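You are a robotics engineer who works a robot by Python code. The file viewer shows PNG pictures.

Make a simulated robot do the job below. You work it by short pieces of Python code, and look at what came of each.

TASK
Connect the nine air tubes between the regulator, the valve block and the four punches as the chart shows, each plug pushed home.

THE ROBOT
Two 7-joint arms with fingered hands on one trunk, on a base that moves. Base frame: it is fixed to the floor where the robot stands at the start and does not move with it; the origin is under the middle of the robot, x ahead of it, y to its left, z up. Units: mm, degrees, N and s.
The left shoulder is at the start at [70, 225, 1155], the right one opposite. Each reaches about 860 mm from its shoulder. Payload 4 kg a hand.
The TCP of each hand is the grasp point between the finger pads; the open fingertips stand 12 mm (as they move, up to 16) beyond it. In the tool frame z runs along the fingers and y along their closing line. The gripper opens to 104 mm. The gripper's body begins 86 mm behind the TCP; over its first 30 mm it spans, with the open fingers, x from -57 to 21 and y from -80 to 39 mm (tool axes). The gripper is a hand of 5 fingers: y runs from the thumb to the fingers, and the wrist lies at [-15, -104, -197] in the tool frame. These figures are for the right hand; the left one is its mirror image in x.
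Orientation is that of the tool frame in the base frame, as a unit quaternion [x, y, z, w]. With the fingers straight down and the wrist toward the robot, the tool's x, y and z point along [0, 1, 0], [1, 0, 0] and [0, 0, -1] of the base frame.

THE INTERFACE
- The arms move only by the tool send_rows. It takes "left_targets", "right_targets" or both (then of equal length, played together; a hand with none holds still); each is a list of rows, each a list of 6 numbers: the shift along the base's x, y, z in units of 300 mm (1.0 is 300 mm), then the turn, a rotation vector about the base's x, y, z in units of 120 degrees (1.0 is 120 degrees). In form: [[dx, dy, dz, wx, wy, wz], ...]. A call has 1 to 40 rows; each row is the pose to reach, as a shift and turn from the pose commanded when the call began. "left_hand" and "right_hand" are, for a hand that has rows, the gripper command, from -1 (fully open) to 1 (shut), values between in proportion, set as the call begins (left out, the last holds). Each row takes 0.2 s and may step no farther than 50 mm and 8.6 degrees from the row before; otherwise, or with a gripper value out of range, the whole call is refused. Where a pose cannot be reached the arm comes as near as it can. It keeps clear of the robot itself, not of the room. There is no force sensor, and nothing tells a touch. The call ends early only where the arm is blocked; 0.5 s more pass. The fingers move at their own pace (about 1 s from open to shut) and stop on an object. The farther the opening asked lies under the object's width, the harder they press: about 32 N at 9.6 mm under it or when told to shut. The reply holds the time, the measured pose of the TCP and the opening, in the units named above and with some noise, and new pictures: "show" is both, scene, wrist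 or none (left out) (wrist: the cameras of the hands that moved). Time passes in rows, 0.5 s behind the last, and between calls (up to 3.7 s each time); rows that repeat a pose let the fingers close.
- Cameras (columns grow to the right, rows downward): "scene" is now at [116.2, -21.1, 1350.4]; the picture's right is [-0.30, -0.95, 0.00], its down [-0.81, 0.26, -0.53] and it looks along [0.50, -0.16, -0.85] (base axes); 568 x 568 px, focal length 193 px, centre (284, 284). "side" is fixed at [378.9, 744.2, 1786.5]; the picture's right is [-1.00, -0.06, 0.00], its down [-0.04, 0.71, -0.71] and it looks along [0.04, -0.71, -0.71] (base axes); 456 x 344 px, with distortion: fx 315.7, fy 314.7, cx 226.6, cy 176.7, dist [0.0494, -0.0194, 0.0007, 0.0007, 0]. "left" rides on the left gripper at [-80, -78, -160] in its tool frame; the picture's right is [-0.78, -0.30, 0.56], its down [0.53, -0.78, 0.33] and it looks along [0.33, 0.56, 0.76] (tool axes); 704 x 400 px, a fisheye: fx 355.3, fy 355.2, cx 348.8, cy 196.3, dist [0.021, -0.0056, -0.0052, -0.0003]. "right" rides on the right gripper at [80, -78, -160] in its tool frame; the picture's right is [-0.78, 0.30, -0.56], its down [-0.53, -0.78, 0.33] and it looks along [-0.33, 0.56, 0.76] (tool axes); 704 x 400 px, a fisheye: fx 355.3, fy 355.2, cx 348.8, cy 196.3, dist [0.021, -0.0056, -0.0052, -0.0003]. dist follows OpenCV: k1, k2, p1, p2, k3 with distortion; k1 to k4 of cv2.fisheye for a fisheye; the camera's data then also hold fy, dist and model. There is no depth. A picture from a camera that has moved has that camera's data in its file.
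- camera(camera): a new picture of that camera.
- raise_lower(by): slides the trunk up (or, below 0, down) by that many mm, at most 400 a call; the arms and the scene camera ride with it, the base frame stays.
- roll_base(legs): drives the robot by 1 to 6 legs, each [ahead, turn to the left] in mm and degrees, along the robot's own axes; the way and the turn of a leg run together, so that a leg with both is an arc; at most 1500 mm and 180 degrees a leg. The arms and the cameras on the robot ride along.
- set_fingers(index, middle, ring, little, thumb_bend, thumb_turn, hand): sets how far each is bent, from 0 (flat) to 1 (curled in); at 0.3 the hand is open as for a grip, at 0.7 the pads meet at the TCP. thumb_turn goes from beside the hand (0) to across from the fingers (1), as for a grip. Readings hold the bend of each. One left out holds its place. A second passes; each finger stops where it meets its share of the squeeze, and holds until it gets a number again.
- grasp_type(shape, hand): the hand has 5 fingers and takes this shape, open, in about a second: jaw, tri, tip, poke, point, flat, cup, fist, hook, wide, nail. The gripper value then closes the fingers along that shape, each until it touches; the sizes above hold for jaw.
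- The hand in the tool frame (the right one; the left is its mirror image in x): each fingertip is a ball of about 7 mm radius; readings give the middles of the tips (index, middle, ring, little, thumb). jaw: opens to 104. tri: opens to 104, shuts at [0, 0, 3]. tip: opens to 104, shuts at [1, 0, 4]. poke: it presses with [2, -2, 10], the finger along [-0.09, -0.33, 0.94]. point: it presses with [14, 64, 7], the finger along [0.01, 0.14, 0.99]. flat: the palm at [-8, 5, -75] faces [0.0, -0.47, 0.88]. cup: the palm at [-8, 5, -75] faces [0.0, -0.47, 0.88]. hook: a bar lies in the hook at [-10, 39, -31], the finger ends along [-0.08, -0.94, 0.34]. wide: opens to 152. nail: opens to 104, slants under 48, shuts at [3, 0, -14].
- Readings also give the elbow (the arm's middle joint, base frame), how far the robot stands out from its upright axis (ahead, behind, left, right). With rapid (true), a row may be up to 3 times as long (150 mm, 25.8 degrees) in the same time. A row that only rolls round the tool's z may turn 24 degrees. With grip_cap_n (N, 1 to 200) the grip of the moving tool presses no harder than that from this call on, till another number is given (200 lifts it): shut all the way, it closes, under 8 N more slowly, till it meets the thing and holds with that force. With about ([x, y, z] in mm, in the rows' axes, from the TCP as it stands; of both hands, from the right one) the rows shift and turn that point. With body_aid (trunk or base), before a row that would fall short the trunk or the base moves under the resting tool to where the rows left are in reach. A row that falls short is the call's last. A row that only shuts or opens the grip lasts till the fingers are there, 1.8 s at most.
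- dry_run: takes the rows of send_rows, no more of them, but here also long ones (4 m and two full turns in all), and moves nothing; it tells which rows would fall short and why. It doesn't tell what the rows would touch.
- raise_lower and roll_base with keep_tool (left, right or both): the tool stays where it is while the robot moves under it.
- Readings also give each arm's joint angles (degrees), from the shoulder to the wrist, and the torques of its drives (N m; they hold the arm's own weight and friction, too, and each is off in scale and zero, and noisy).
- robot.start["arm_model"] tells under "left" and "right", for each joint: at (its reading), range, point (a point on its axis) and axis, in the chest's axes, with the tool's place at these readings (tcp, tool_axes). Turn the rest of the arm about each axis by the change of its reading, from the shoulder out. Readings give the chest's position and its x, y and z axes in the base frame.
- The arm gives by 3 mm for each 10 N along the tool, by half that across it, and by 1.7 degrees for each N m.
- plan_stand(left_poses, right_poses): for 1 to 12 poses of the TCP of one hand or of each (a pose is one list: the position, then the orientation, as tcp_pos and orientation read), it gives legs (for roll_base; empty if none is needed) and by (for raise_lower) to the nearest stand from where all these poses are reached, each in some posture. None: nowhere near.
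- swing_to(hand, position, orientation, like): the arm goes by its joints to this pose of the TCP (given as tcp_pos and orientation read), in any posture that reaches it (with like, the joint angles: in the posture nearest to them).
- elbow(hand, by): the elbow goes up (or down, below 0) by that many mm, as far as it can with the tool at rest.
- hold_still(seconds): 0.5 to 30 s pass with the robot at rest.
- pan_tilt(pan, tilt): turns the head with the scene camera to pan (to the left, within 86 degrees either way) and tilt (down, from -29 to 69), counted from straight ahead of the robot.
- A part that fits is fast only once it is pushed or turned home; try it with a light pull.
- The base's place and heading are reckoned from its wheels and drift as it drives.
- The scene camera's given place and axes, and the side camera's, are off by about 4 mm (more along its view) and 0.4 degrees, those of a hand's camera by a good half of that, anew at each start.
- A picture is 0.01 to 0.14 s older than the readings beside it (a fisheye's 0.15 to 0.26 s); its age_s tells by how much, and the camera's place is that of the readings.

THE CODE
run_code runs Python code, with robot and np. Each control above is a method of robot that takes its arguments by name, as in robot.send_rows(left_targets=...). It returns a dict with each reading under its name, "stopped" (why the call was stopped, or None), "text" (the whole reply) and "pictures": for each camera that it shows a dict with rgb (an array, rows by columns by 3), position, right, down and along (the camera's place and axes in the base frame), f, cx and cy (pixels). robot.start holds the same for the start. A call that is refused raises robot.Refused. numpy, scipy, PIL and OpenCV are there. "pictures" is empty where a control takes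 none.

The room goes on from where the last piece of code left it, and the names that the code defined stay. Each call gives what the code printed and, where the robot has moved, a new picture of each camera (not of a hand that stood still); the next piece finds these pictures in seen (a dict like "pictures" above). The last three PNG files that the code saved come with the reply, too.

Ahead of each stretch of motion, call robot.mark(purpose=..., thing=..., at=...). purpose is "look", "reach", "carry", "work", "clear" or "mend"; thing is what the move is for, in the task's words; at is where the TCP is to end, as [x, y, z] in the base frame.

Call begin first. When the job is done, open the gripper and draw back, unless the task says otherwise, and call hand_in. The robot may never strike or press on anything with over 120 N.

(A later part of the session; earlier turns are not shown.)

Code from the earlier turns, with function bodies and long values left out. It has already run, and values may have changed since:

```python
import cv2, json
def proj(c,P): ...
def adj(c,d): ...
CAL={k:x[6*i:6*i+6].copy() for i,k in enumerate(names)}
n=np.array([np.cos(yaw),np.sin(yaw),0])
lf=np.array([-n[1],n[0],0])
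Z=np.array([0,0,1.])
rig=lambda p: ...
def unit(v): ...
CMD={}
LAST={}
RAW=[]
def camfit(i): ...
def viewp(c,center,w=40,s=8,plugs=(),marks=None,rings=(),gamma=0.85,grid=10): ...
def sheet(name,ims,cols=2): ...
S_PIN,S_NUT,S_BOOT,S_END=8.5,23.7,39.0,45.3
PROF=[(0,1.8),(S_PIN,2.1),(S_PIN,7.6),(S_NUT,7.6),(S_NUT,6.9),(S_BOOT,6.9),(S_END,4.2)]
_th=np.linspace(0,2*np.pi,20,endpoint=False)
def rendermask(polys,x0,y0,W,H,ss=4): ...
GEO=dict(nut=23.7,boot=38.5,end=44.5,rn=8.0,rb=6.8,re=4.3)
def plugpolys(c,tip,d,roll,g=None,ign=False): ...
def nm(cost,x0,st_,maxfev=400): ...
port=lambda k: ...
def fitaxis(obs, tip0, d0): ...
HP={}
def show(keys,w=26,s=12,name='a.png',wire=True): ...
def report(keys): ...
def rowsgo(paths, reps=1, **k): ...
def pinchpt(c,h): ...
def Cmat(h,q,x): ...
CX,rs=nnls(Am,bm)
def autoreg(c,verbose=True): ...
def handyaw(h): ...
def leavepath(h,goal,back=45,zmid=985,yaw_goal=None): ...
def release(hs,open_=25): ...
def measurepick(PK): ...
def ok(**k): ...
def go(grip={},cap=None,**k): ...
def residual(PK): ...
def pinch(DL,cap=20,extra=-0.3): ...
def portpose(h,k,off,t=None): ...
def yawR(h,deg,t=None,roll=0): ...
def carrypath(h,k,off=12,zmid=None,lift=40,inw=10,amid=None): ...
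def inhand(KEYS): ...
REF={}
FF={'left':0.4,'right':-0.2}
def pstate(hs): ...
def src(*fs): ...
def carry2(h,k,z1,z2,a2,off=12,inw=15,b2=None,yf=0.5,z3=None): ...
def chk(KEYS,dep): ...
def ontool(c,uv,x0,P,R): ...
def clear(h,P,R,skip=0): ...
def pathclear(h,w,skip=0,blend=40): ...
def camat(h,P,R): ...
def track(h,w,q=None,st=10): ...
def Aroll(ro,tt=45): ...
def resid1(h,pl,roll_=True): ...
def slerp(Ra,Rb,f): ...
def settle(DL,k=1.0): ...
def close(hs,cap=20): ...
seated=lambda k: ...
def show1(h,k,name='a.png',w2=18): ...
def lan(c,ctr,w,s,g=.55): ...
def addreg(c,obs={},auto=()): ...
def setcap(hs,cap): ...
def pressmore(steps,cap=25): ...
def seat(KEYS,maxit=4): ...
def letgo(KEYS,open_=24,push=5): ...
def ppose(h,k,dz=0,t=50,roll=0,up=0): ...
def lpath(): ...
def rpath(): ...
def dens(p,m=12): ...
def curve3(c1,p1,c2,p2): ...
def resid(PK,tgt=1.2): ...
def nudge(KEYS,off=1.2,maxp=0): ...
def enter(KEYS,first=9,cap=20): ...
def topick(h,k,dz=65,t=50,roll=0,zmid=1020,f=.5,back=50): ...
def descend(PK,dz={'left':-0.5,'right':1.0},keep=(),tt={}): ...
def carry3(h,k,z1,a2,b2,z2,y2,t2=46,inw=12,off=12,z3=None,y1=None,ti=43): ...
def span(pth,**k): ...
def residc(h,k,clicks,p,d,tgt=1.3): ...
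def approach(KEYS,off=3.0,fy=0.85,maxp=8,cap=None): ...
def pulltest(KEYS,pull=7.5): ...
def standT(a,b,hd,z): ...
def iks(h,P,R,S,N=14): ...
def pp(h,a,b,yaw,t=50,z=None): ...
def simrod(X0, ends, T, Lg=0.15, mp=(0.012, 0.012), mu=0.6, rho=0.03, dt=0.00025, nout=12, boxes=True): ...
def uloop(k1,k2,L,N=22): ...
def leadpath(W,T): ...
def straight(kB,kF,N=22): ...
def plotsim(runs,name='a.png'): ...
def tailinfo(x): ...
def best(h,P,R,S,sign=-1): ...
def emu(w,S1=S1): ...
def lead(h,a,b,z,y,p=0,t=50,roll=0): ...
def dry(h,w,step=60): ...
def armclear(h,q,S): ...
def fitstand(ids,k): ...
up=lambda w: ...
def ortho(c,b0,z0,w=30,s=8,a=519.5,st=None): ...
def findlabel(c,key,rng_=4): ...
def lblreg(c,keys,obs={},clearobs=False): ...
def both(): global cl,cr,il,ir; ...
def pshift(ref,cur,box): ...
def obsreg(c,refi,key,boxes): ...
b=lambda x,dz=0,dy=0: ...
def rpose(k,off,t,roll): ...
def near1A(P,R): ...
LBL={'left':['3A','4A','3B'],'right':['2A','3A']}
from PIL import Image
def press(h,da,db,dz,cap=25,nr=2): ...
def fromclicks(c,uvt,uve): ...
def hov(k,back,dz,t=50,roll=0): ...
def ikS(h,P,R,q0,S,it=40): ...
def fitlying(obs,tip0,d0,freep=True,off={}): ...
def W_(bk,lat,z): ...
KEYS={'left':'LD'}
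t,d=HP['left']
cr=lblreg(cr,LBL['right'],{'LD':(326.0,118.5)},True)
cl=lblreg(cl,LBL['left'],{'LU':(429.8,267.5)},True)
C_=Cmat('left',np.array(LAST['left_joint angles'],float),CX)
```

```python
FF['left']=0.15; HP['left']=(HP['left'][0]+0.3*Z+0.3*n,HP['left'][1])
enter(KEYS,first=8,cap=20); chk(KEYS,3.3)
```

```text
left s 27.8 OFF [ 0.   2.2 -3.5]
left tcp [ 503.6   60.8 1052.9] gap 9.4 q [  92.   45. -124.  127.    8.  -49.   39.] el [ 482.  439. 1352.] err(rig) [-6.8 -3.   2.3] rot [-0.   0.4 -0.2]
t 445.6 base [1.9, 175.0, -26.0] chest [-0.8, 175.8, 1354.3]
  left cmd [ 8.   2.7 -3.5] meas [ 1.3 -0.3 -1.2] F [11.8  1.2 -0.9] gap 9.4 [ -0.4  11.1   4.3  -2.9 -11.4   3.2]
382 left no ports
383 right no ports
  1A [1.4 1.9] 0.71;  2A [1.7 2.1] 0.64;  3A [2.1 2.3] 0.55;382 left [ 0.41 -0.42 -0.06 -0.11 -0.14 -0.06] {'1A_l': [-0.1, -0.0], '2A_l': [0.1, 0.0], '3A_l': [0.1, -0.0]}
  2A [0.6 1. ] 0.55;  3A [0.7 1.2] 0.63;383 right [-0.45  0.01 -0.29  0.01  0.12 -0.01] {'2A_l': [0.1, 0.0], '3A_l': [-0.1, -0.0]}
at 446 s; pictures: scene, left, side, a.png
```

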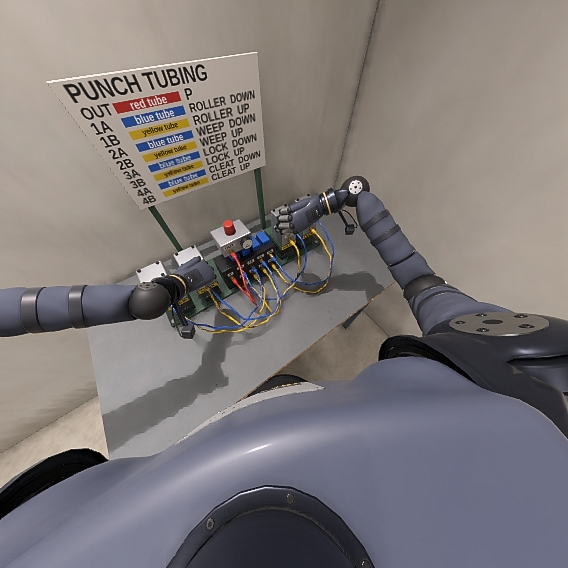

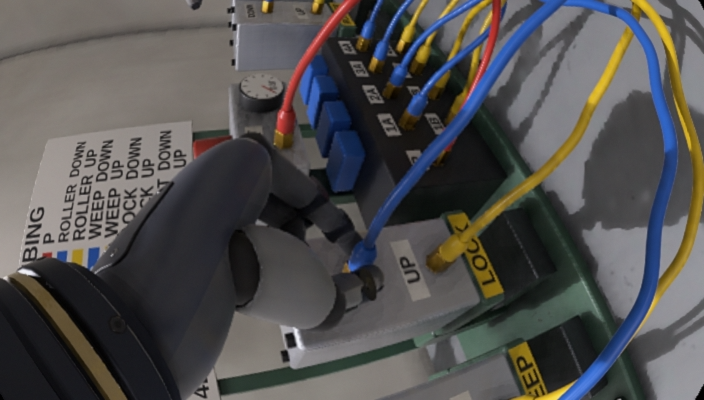

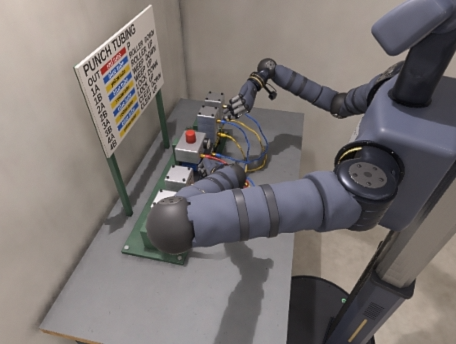

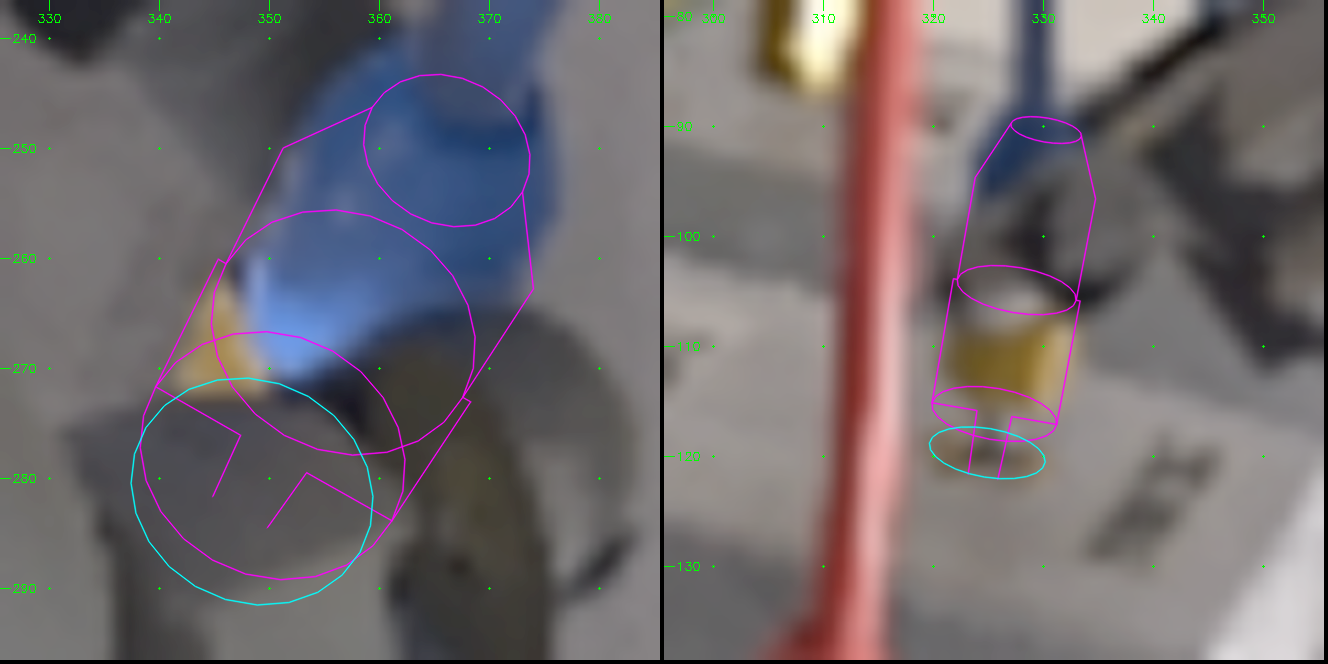

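```python
print(proj(cl,port('LU')),proj(cr,port('LD')))
t=port('LD')
sheet('a.png',[viewp(cl,seated('LU')[0]-22*n,30,11,[seated('LU')],gamma=.7),viewp(cl,t-22*n,30,11,[],gamma=.7),viewp(cr,t-12*n,22,15,[],gamma=.8)],3)
sheet('b.png',[lan(cr,t,16,22,.9),lan(adj(RAW[381],CAL['right']),t,16,22,.9)],2)
```

```text
[[435.92 262.12]] [[324.9  119.64]]
at 446 s; pictures: a.png, b.png
```

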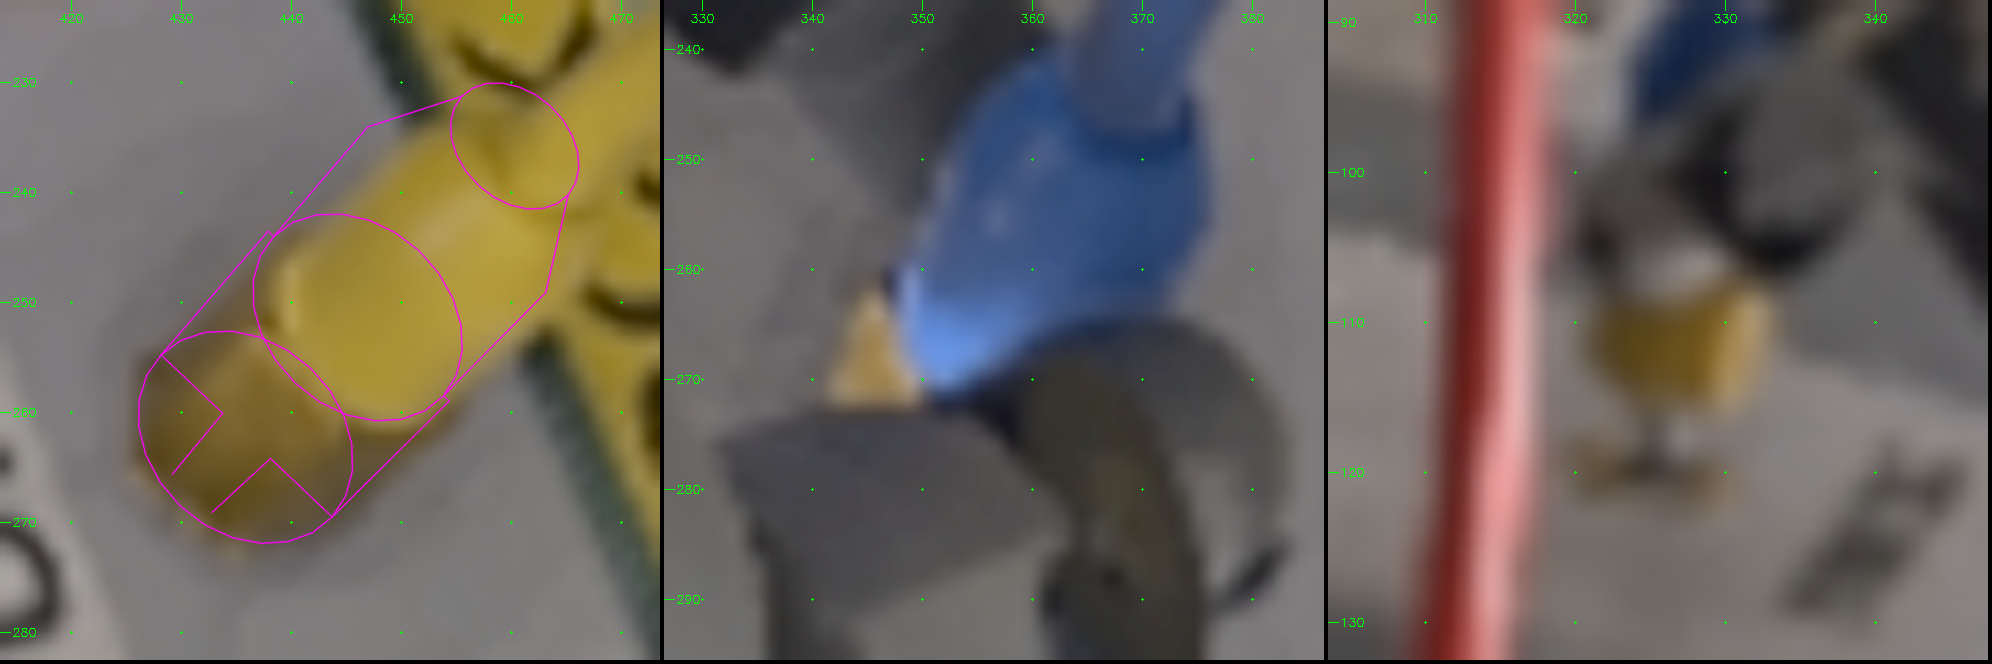

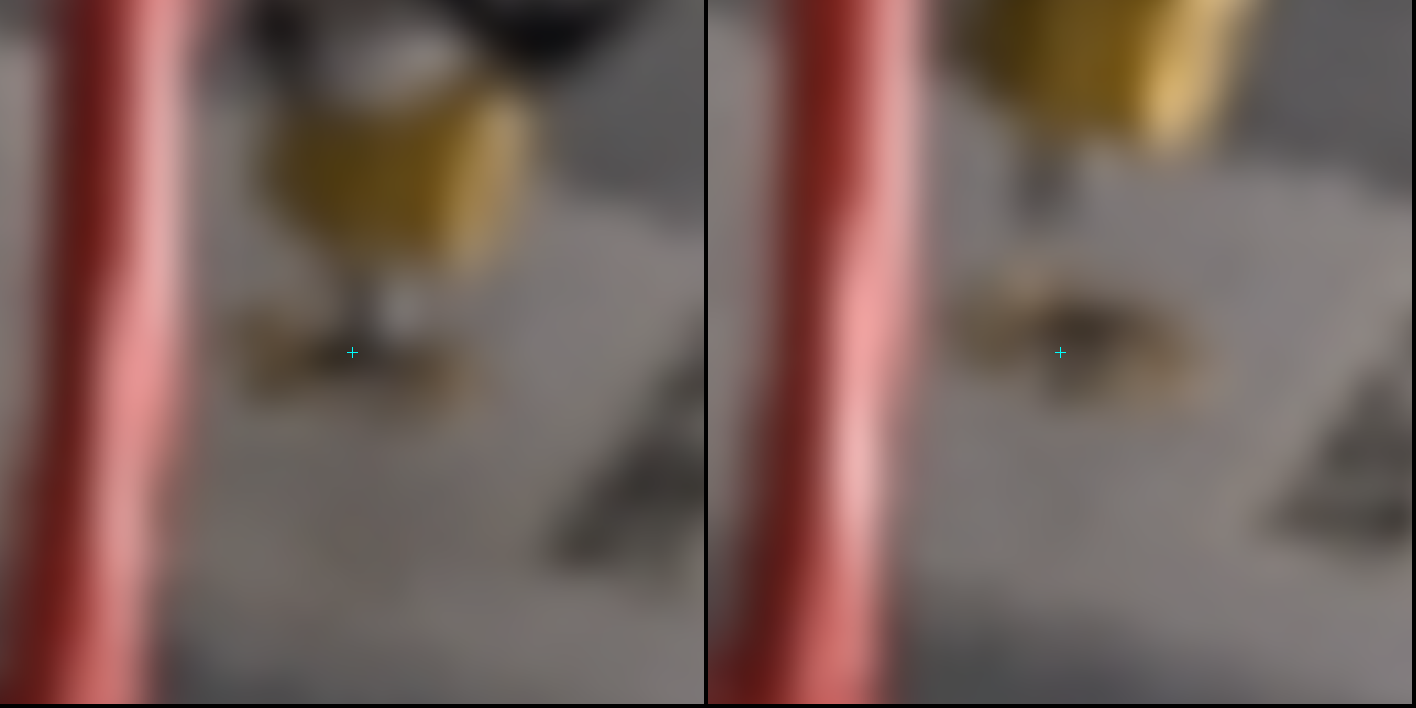

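```python
cr=lblreg(cr,LBL['right'],{'LD':(324.9,119.7)},True); cl=lblreg(cl,LBL['left'],{'LU':(435.5,262.8)},True)
hp=fitaxis([(cr,0,(325.9,118.8),.5),(cr,8.5,(326.6,113.3),.5),(cr,24.7,(327.5,102),1.0),(cr,45,(328.7,88.5),1.0),(cl,45,(367.9,243.4),.6),(cl,24.7,(359.8,261.5),.8),(cl,8.5,(353,273.5),1.2)],port('LD'),n)
HP['left']=hp; show(KEYS,w=26,s=12); report(KEYS); print(rig(pinchpt(cl,'left')-port('LD')).round(1),LAST['left_fingertips'][::4])
```

```text
2A [ 0.1 -0.1] 0.55;  3A [-0.1  0.1] 0.63;383 right [-0.46 -0.01 -0.27  0.    0.12 -0.  ] {'LD': [0.0, -0.0], '2A_l': [0.0, 0.1], '3A_l': [-0.1, -0.1]}
  1A [ 0.1 -0. ] 0.69;  2A [-0.2  0. ] 0.62;  3A [0.2 0.1] 0.54;382 left [ 0.75 -0.79  0.29 -0.07 -0.12  0.04] {'LU': [0.1, -0.1], '1A_l': [-0.2, 0.0], '2A_l': [0.1, 0.2], '3A_l': [0.1, -0.1]}
res [-1.3  0.  -1.1 -0.5  0.1 -0.1  1.  -1.2  0.8 -0.6 -1.8  0.7 -1.3  1.2]
left LD tip-port [-1.2  0.2  0.2] yaw 2.8 pitch 1.5 pinch-axis [-19.2  -0.7  -0.3]
[-26.9   0.6  -0.9] [[-0.4, 11.1, 4.3], [-2.9, -11.4, 3.2]]
at 446 s; pictures: a.png
```

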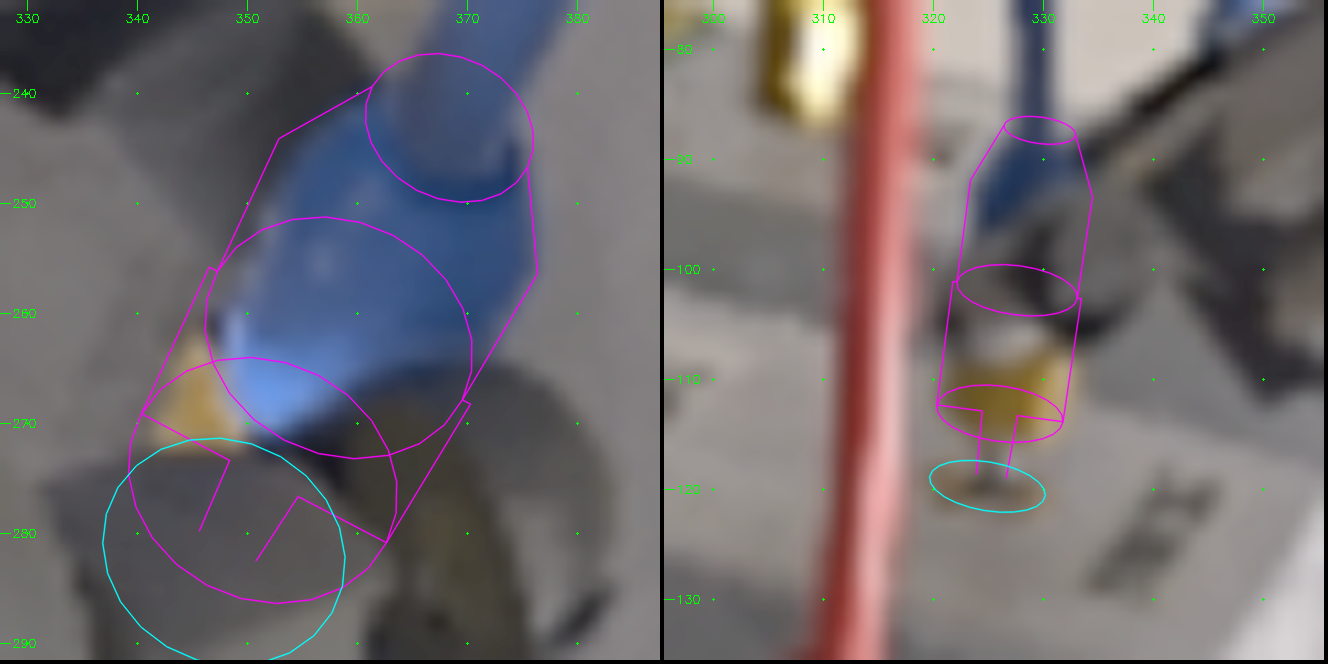

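```python
robot.mark(purpose='mend',thing='blue tube plug into LOCK DOWN',at=(REF['left']+8*n).round().tolist())
R=CMD['left'][1]; r0=REF['left']
rowsgo({'left':[(r0+2*n+1.5*lf-3.7*Z,R),(r0-3.5*n+0.3*lf-3.9*Z,R)]}); pstate(KEYS); both()
print(proj(cl,port('LU')),proj(cr,port('LD'))); t=port('LD')
sheet('a.png',[viewp(cl,seated('LU')[0]-22*n,30,11,[seated('LU')],gamma=.7),viewp(cl,t-22*n,30,11,[],gamma=.7),viewp(cr,t-12*n,22,15,[],gamma=.8)],3)
```

```text
left tcp [ 500.5   61.4 1052.1] gap 8.5 q [  92.   45. -124.  128.    7.  -51.   40.] el [ 478.  439. 1352.] err(rig) [ 1.6 -0.5  1.9] rot [0.  0.2 0.2]
t 446.7 base [2.1, 174.9, -25.9] chest [2.5, 175.5, 1354.4]
  left cmd [-3.5  0.3 -3.9] meas [-1.9 -0.2 -2. ] F [-1.3  0.8  1. ] gap 8.5 [-4.8  7.9  2.4  2.6 -9.7  2.3]
384 left no ports
385 right no ports
  1A [1.7 2.1] 0.7;  2A [2.4 2.2] 0.6;  3A [2.4 2.3] 0.52;384 left [ 0.48 -0.53 -0.14 -0.13 -0.13 -0.02] {'1A_l': [0.1, 0.0], '2A_l': [-0.1, -0.2], '3A_l': [0.1, 0.1]}
  2A [ 0.7 -1.4] 0.53;  3A [ 0.9 -1.4] 0.63;385 right [ 0.24  0.38  0.    0.06 -0.07  0.03] {'2A_l': [0.1, -0.1], '3A_l': [-0.1, 0.1]}
[[432.98 266.29]] [[325.88 118.63]]
at 448 s; pictures: scene, left, side, a.png
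```

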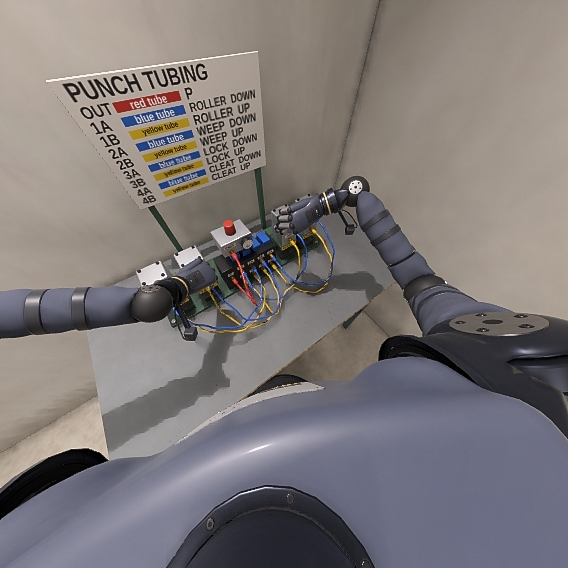

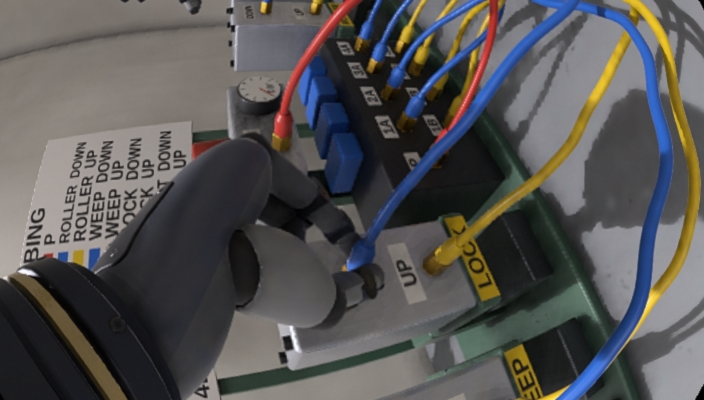

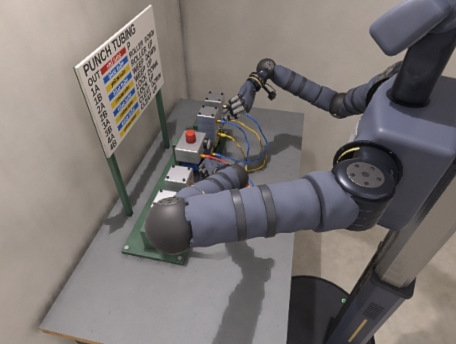

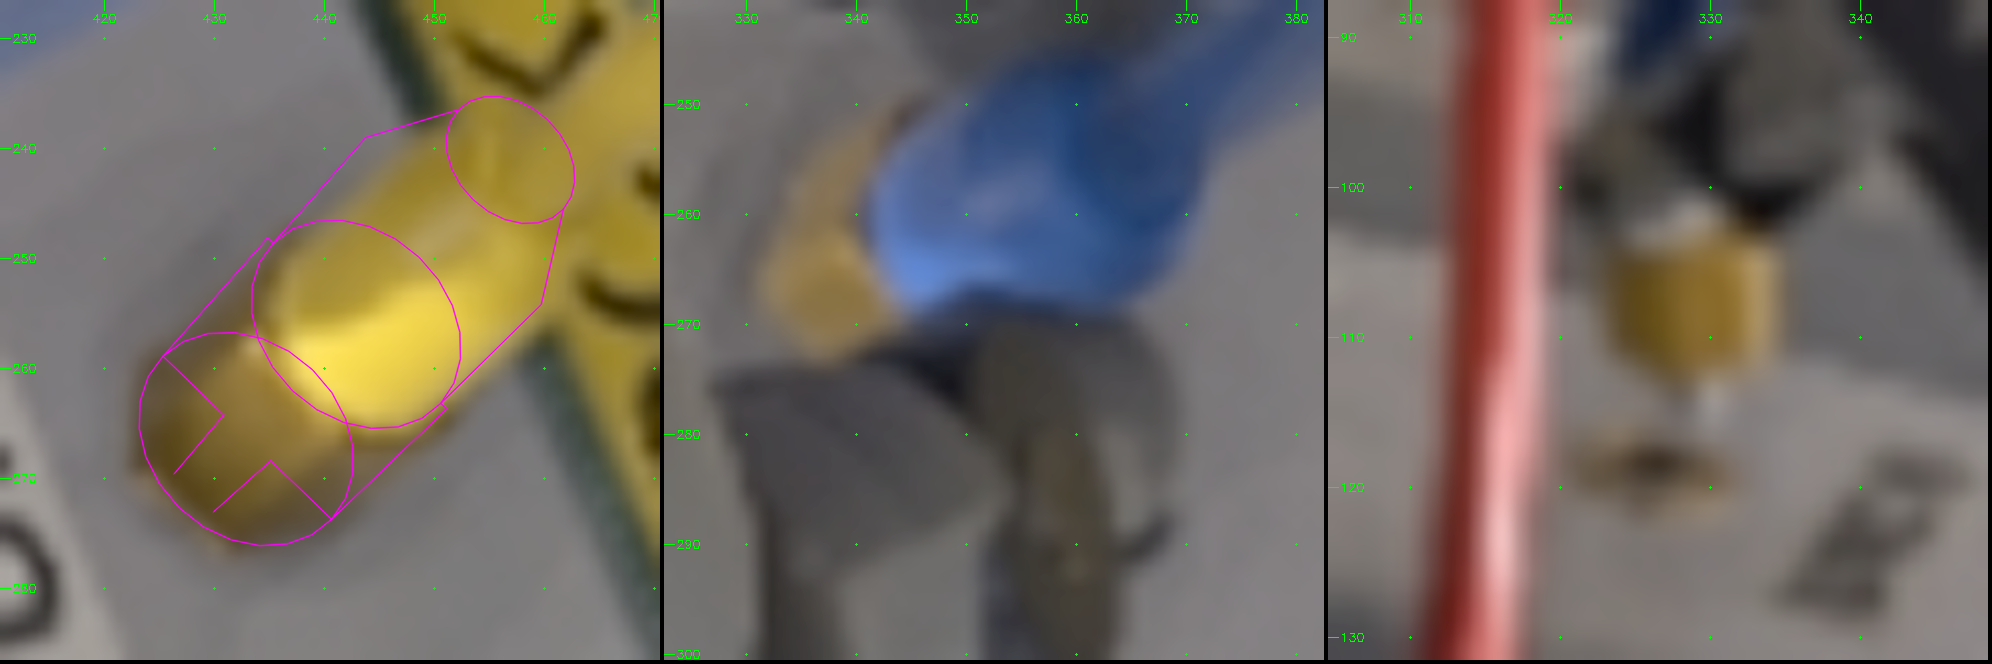

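```python
both(); r=robot.camera(camera='left'); print({k:r[k] for k in ('clock','left_fingertips','left_finger_gap','left_tcp_pos') if k in r})
print(proj(cl,port('LU')),proj(cr,port('LD'))); t=port('LD')
sheet('a.png',[viewp(seen['left'],(355,262),30,11,[],gamma=.7),viewp(cl,(355,262),30,11,[],gamma=.7),viewp(cr,t-12*n,22,15,[],gamma=.8)],3)
```

```text
386 left no ports
387 right no ports
  1A [1.2 2.4] 0.72;  2A [1.1 2.4] 0.61;  3A [2.1 2.6] 0.53;386 left [ 0.68 -0.3  -0.15 -0.1  -0.17 -0.03] {'1A_l': [0.0, -0.1], '2A_l': [0.1, 0.2], '3A_l': [-0.0, -0.1]}
  2A [ 0.7 -1.4] 0.53;  3A [ 0.9 -1.4] 0.63;387 right [ 0.24  0.38 -0.    0.06 -0.07  0.03] {'2A_l': [0.1, -0.1], '3A_l': [-0.1, 0.1]}
{}
[[432.79 265.45]] [[325.86 118.64]]
at 448 s; pictures: a.png
```

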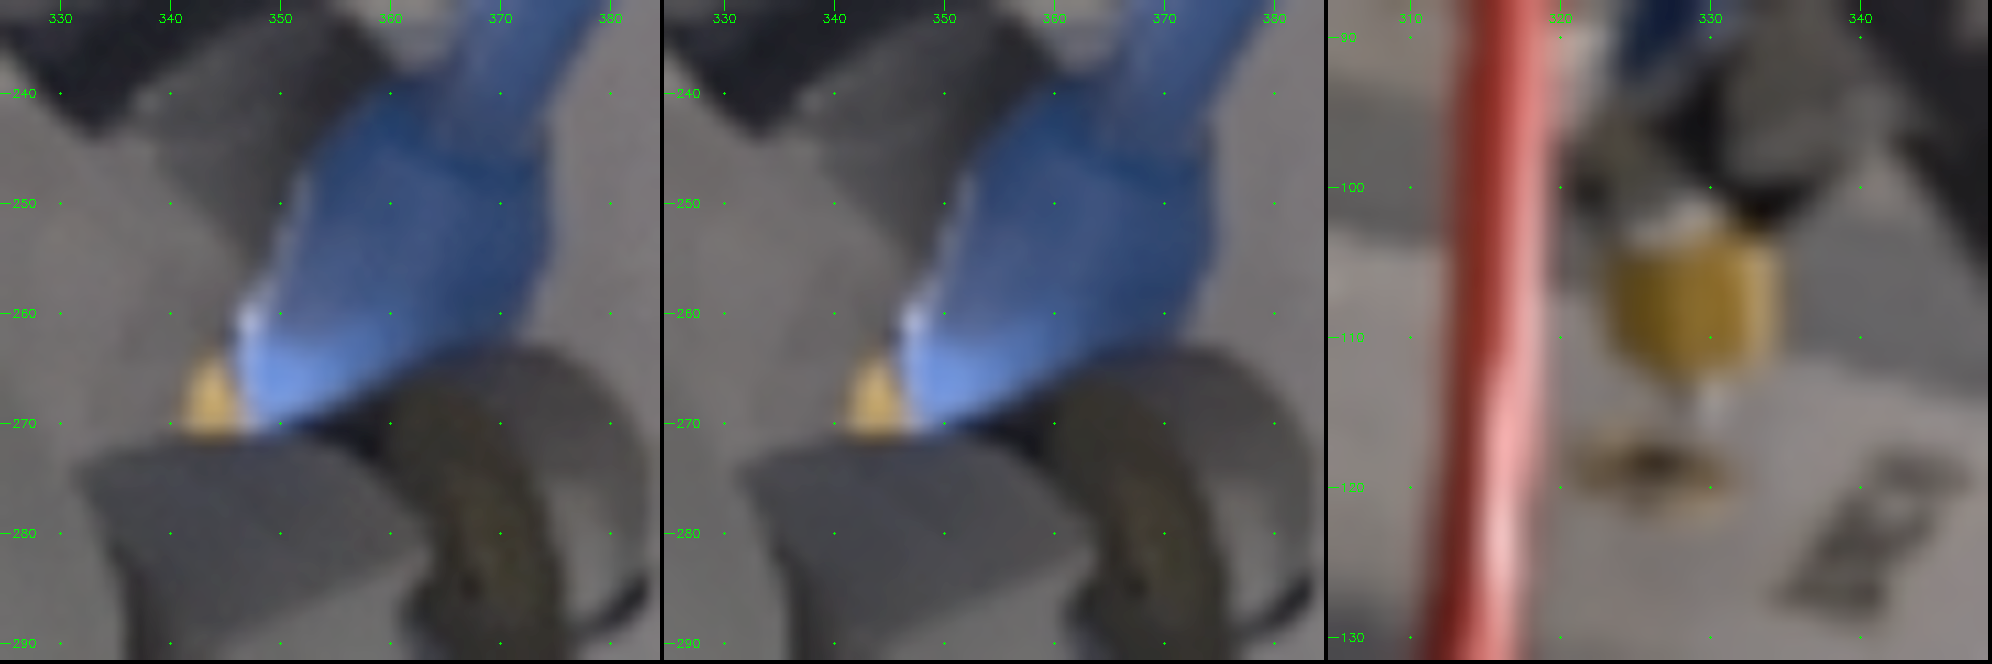

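```python
cr=lblreg(cr,LBL['right'],{'LD':(326.0,118.6)},True); cl=lblreg(cl,LBL['left'],{'LU':tuple(proj(cl,port('LU'))[0]+[-0.4,0.7])},True)
hp=fitaxis([(cr,0,(329.2,116.3),.6),(cr,8.5,(328.8,110.5),.5),(cr,24.7,(328.2,99.5),1.5),(cl,45,(367.5,241.7),.6),(cl,24.7,(358,261.5),.8),(cl,8.5,(352.3,275.5),2)],port('LD')-3*n,n)
HP['left']=hp; show(KEYS,w=26,s=12); report(KEYS); print(rig(pinchpt(cl,'left')-port('LD')).round(1))
t,d=hp; sheet('b.png',[viewp(cl,(350,255),50,7,[],gamma=.6),viewp(cr,t-22*d,25,14,[],gamma=.7)],2)
```

```text
2A [-0.1 -0. ] 0.54;  3A [0. 0.] 0.64;387 right [ 0.25  0.29  0.22  0.07 -0.05  0.03] {'LD': [-0.0, 0.0], '2A_l': [0.1, -0.0], '3A_l': [-0.0, 0.1]}
  1A [0.1 0.1] 0.7;  2A [-0.2  0. ] 0.6;  3A [0.5 0.1] 0.51;386 left [ 1.09 -0.61  0.23 -0.08 -0.13  0.05] {'LU': [0.1, -0.1], '1A_l': [-0.0, 0.1], '2A_l': [0.0, 0.2], '3A_l': [-0.0, -0.2]}
res [-1.9 -0.8 -1.2 -0.8  0.2 -0.5  1.  -0.6 -2.5  1.3 -2.4  0.8]
left LD tip-port [-4.4  0.6  2. ] yaw 6.5 pitch 6.7 pinch-axis [-22.2  -1.5  -0.1]
[-29.9  -0.5  -2.8]
at 448 s; pictures: a.png, b.png
```

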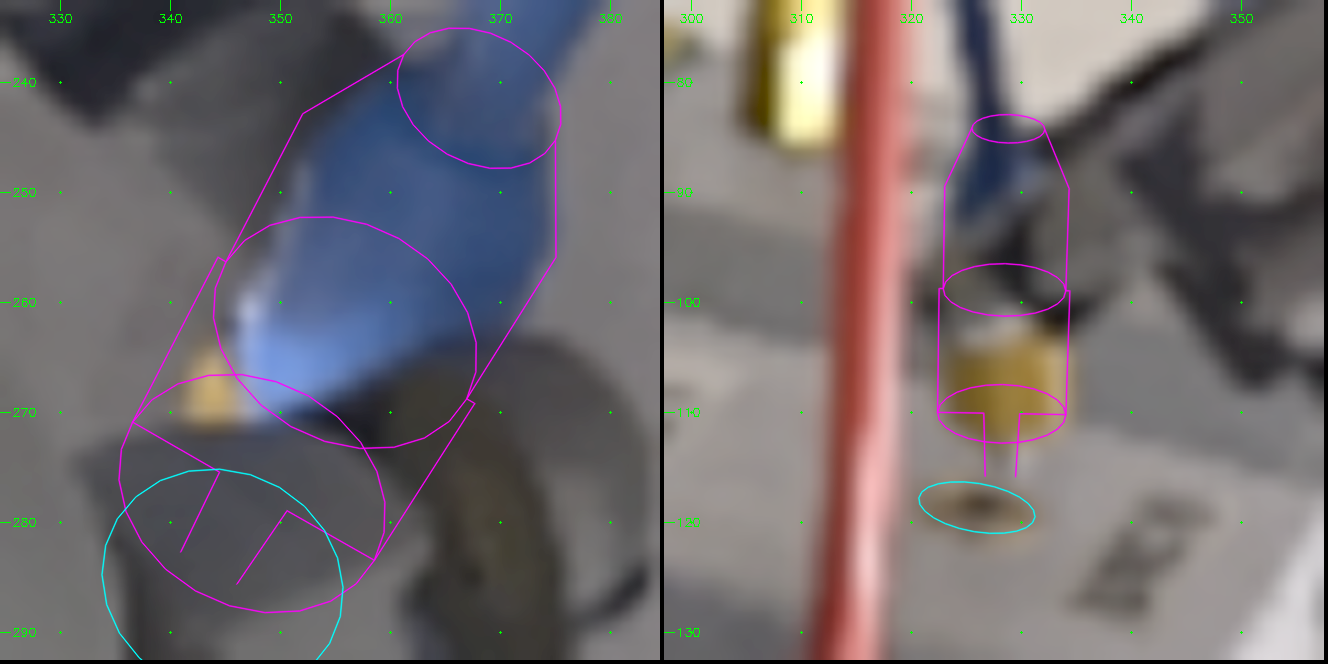

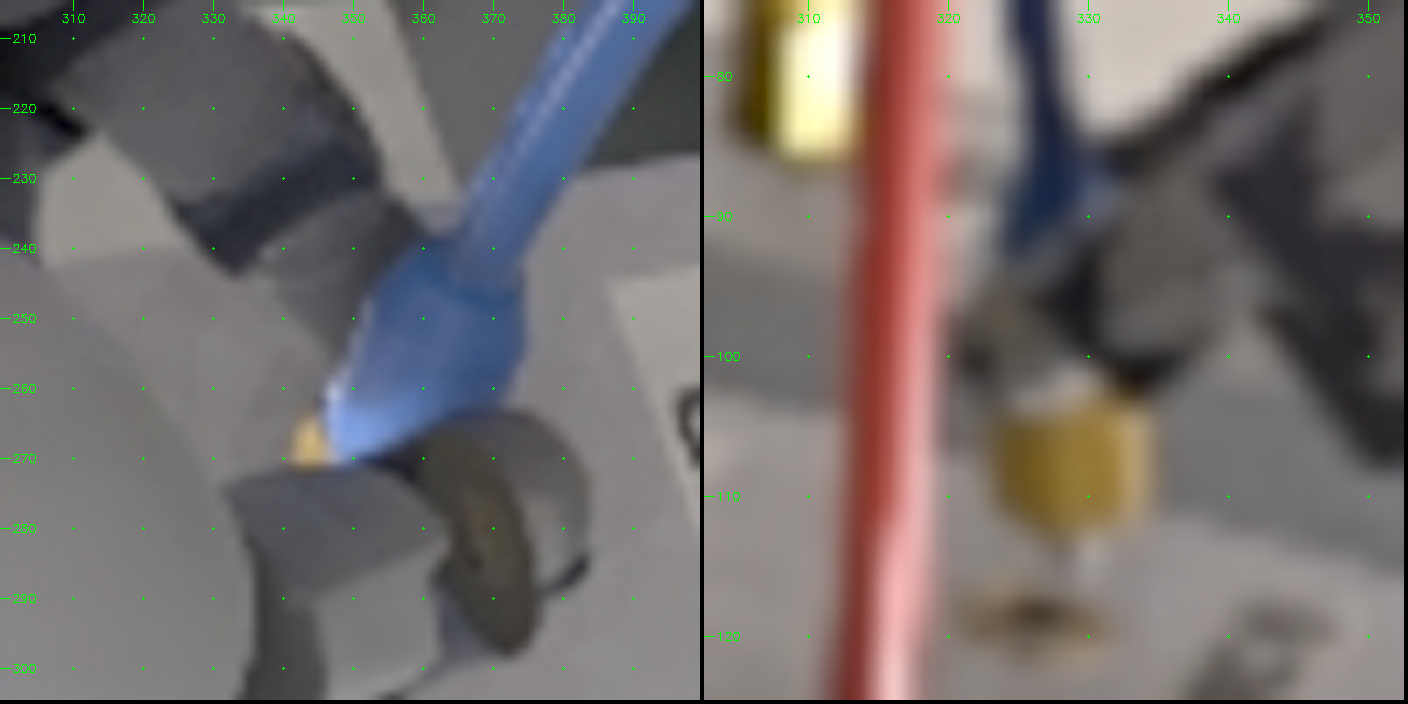

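```python
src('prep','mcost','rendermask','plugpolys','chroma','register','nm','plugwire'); print(PROF, GEO if np.size(GEO)<40 else '', S_PIN,S_NUT,S_BOOT,S_END)
```

```text
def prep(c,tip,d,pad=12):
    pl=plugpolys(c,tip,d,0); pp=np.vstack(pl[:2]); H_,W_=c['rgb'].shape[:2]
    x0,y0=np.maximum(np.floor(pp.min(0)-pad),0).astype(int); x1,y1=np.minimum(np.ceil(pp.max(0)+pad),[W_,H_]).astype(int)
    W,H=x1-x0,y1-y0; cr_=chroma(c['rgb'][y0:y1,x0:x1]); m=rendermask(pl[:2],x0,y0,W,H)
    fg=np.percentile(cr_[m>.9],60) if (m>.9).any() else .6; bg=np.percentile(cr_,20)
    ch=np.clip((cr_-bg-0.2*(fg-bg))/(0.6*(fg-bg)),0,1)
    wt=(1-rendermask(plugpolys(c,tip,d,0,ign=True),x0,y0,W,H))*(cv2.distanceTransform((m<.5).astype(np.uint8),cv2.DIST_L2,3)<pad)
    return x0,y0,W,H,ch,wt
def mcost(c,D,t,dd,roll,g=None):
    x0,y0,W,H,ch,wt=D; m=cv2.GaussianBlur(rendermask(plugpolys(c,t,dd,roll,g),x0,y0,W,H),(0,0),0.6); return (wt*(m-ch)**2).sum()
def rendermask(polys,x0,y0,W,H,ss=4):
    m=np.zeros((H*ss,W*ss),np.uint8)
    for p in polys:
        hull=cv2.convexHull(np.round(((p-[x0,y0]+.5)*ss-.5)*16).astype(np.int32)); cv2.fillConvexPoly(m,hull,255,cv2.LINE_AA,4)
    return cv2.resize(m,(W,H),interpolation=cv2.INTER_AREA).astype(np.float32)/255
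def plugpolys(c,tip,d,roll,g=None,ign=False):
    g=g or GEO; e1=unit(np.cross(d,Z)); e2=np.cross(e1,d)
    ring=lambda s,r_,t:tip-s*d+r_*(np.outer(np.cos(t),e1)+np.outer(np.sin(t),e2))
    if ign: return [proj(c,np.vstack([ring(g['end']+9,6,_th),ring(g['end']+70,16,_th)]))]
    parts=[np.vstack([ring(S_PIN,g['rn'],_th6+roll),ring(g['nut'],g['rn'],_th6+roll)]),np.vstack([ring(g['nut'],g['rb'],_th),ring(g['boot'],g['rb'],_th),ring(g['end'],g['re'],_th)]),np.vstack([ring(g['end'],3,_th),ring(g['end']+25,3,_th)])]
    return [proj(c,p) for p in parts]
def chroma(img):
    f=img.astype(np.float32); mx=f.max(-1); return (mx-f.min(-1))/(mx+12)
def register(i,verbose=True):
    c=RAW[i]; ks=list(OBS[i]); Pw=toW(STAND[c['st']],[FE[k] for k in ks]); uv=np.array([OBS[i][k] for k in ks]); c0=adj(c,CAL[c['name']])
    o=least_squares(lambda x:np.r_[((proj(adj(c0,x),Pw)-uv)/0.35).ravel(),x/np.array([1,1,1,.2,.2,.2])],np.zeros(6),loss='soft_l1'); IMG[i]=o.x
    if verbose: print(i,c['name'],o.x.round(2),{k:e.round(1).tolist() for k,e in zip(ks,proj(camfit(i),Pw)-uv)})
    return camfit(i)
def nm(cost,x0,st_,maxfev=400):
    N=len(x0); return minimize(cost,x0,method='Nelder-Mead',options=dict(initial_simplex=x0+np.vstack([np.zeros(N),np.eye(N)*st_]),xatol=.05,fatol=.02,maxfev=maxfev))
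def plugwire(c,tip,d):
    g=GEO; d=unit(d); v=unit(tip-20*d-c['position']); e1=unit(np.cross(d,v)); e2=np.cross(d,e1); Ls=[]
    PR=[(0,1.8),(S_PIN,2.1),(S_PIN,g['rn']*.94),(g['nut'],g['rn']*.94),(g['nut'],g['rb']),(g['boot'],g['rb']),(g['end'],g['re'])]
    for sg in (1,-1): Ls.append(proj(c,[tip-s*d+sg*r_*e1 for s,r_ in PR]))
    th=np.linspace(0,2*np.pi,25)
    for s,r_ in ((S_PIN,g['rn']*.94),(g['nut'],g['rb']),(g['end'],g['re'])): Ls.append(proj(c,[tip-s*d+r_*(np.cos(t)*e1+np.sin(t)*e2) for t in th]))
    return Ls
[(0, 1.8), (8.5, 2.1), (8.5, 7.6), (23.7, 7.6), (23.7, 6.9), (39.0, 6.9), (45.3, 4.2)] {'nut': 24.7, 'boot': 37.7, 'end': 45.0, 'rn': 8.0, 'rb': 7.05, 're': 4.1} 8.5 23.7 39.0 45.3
at 448 s; pictures: none, as the robot has not moved
```

```python
def colmaps(c,x0,y0,W,H):
    f=c['rgb'][y0:y0+H,x0:x0+W].astype(np.float32); mx=f.max(-1); return (f[...,2]-f[...,0])/(mx+12),(f[...,0]-f[...,2])/(mx+12)
def silfit(cl_,cr_,thumb,vr,pin,t0,d0,contact=False,name=None):
    x0,y0,W,H=332,232,52,48; bl,br=colmaps(cl_,x0,y0,W,H); U,V_=np.meshgrid(np.arange(W)+x0,np.arange(H)+y0); th=np.array(thumb,float)
    wt=(V_<np.interp(U,th[:,0],th[:,1])-1.2).astype(np.float32)
    nb=lambda m,lo,hi:np.clip((m-lo)/(hi-lo),0,1)
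    BL=nb(bl,.04,.36); BR=nb(br,.08,.36)
    wt*=1-rendermask([proj(cl_,np.vstack([t0-s*d0+r_*(np.outer(np.cos(_th),lf)+np.outer(np.sin(_th),Z)) for s,r_ in ((52,5),(110,14))]))],x0,y0,W,H)
    X0,Y0,W2,H2=319,98,20,22; _,br2=colmaps(cr_,X0,Y0,W2,H2); BR2=nb(br2,.12,.5); U2,V2=np.meshgrid(np.arange(W2)+X0,np.arange(H2)+Y0); w2=((V2>vr[0])&(V2<vr[1])&(U2>320)).astype(np.float32)
    def ps(x): d=unit(d0+x[3]/30*lf+x[4]/30*Z); return t0-25*d0+x[0]*n+x[1]*lf+x[2]*Z+25*d,d
    def rend(x):
        t,d=ps(x); pl=plugpolys(cl_,t,d,x[5]/5); mb=rendermask(pl[1:],x0,y0,W,H); mn=rendermask(pl[:1],x0,y0,W,H)*(1-mb); m2=rendermask(plugpolys(cr_,t,d,x[5]/5)[:1],X0,Y0,W2,H2)
        return [cv2.GaussianBlur(m,(0,0),0.7) for m in (mb,mn,m2)]
    def cost(x):
        mb,mn,m2=rend(x); t,d=ps(x); e=(wt*((mb-BL)**2+(mn-BR)**2)).sum()+2*(w2*(m2-BR2)**2).sum()
        e+=sum((((proj(c,t-s*d)[0]-uv)/sg)**2).sum() for c,s,uv,sg in pin)
        return e+(((t-port('LD'))@n/0.15)**2 if contact else 0)
    os_=sorted([nm(cost,nm(cost,np.array([0,0,0,0,0,r0]),1.5,500).x,0.7,400) for r0 in (0,1.7,3.5)],key=lambda o:o.fun)
    for o in os_:
        t,d=ps(o.x); print('  ',round(o.fun,1),'tip',rig(t-port('LD')).round(1),'yaw',round(np.degrees(np.arctan2(d@lf,d@n)),1),'pitch',round(np.degrees(np.arcsin(d[2])),1),'roll',round(np.degrees(o.x[5]/5)%60))
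    o=os_[0]; mb,mn,m2=rend(o.x); up_=lambda m,s:cv2.resize((255*np.clip(m,0,1)).astype(np.uint8),None,fx=s,fy=s,interpolation=cv2.INTER_NEAREST)
    im=np.hstack([up_(np.dstack([BR,.3*(1-wt),BL]),7),up_(np.dstack([mn,.3*(1-wt),mb]),7),up_(np.dstack([BR2,m2,.4*(1-w2)]),16)[:336]])
    return ps(o.x),im
ims=[]
lo=port('LD')
A_=silfit(camfit(380),camfit(381),[(330,275),(340,274),(347,273.5),(353,271),(360,267.5),(368,267),(374,270),(379,278)],(102,113),[(camfit(381),0,(325.6,113.5),.5),(camfit(380),45,(364.7,248.5),.4)],lo-7*n-1.6*lf-2*Z,n); ims.append(A_[1])
B_=silfit(camfit(382),camfit(383),[(331,275),(342,272.5),(352,272),(358,269),(364,265.5),(371,264),(377,267),(383,275)],(109,117),[(camfit(383),0,(325.9,118.8),.4),(camfit(382),45,(367.9,243.4),.4)],lo+1.5*lf+Z,unit(n+.08*lf+.04*Z)); ims.append(B_[1])
C_=silfit(camfit(386),camfit(387),[(331,274),(341,271),(349,271),(355,268.5),(362,265),(369,263),(376,264),(382,271)],(105,115),[(camfit(387),0,(329.2,116.3),.4),(camfit(386),45,(367.5,241.7),.4)],lo-3*n+2*lf+3*Z,unit(n+.15*lf+.13*Z)); ims.append(C_[1])
Image.fromarray(np.vstack(ims)).save('a.png')
```

```text
27.0 tip [-6.2  1.2 -2.2] yaw 2.7 pitch -2.2 roll 4
   28.5 tip [-6.4  0.7 -2.1] yaw 1.9 pitch -2.2 roll 16
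   29.2 tip [-6.4  0.5 -2.1] yaw 1.6 pitch -2.1 roll 33
   23.4 tip [-0.6  2.9  0.2] yaw 6.7 pitch 1.7 roll 9
   23.5 tip [-0.7  2.8  0.2] yaw 6.5 pitch 1.6 roll 8
   26.6 tip [-0.7  2.5  0.2] yaw 6.1 pitch 1.6 roll 33
   47.5 tip [-3.1  5.4  1.9] yaw 14.4 pitch 7.6 roll 12
   47.5 tip [-3.1  5.3  1.9] yaw 14.1 pitch 7.5 roll 13
   47.7 tip [-3.2  4.9  2. ] yaw 13.4 pitch 7.5 roll 14
at 448 s; pictures: a.png
```

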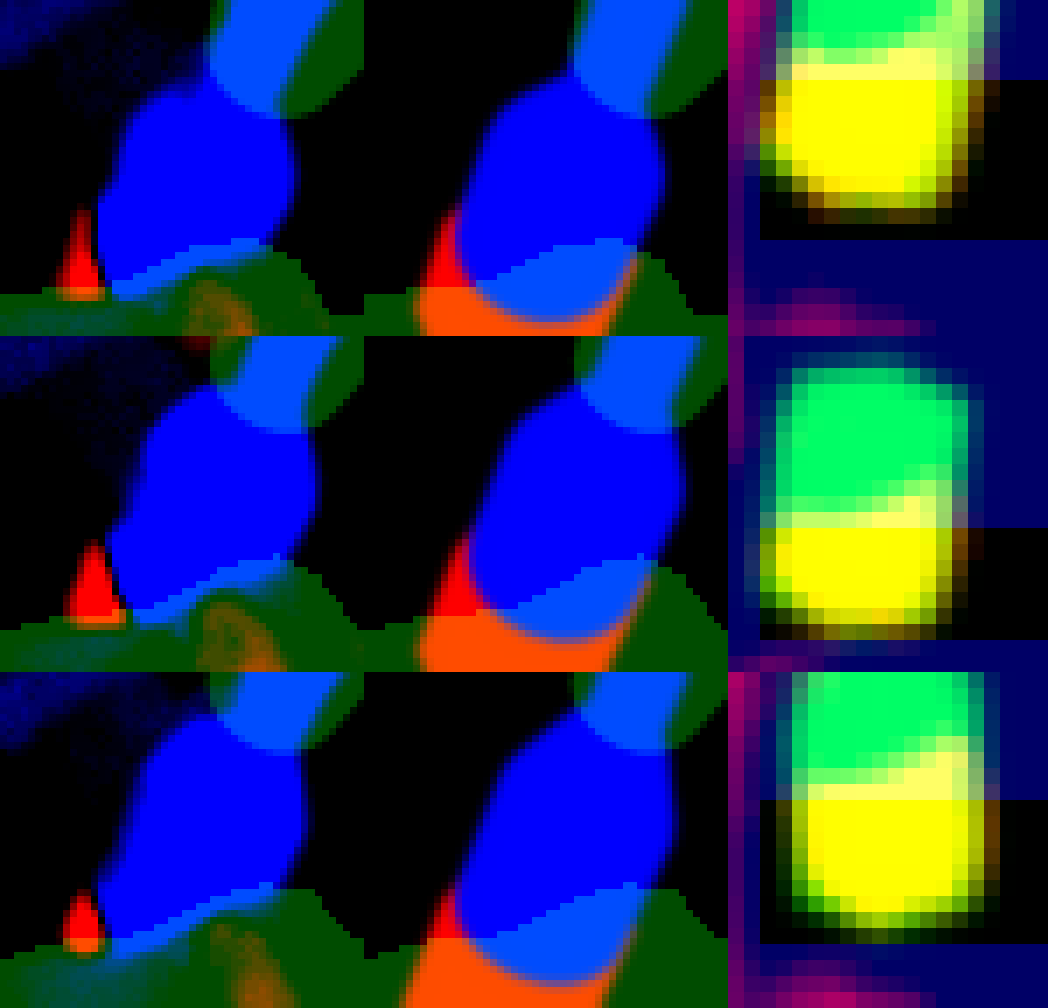

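```python
t,d=C_[0]; HP['left']=(t+0.4*Z-0.1*lf,d)
approach(KEYS,off=4.0,fy=0.85,maxp=7,cap=17); print(LAST['left_fingertips'][::4])
print(proj(cl,port('LU')),proj(cr,port('LD'))); t=port('LD')
sheet('b.png',[viewp(cl,seated('LU')[0]-22*n,30,11,[seated('LU')],gamma=.7),viewp(cl,(355,262),30,11,[],gamma=.7),viewp(cr,t-12*n,22,15,[],gamma=.8)],3)
```

```text
left tcp [ 498.5   62.3 1052.3] gap 8.4 q [ 100.   48. -130.  124.   17.  -28.   30.] el [ 472.  456. 1384.] err(rig) [ 0.8 -1.3  0.6] rot [-0.4 -0.1  0.1]
t 449.5 base [2.0, 175.0, -26.0] chest [2.4, 175.3, 1354.4]
388 left no ports
389 right no ports
  1A [1.9 1.8] 0.54;  2A [2.7 1.9] 0.46;  3A [3.1 1.9] 0.41;388 left [ 0.35 -0.35 -0.19 -0.14 -0.06  0.  ] {'1A_l': [0.1, 0.1], '2A_l': [-0.0, -0.1], '3A_l': [-0.0, -0.0]}
  2A [ 0.8 -1.4] 0.53;  3A [ 0.5 -1.3] 0.63;389 right [ 0.24  0.26  0.2   0.06 -0.07  0.03] {'2A_l': [-0.0, 0.0], '3A_l': [0.1, -0.0]}
left LD tip-port [-4.  0.  0.] yaw 2.0 pitch 0.8 pinch-axis [-22.   -0.6  -0.2]
[[-0.5, 10.6, 3.2], [-0.8, -10.9, 3.2]]
[[427.45 280.19]] [[325.88 118.69]]
at 450 s; pictures: scene, left, side, a.png, b.png
```

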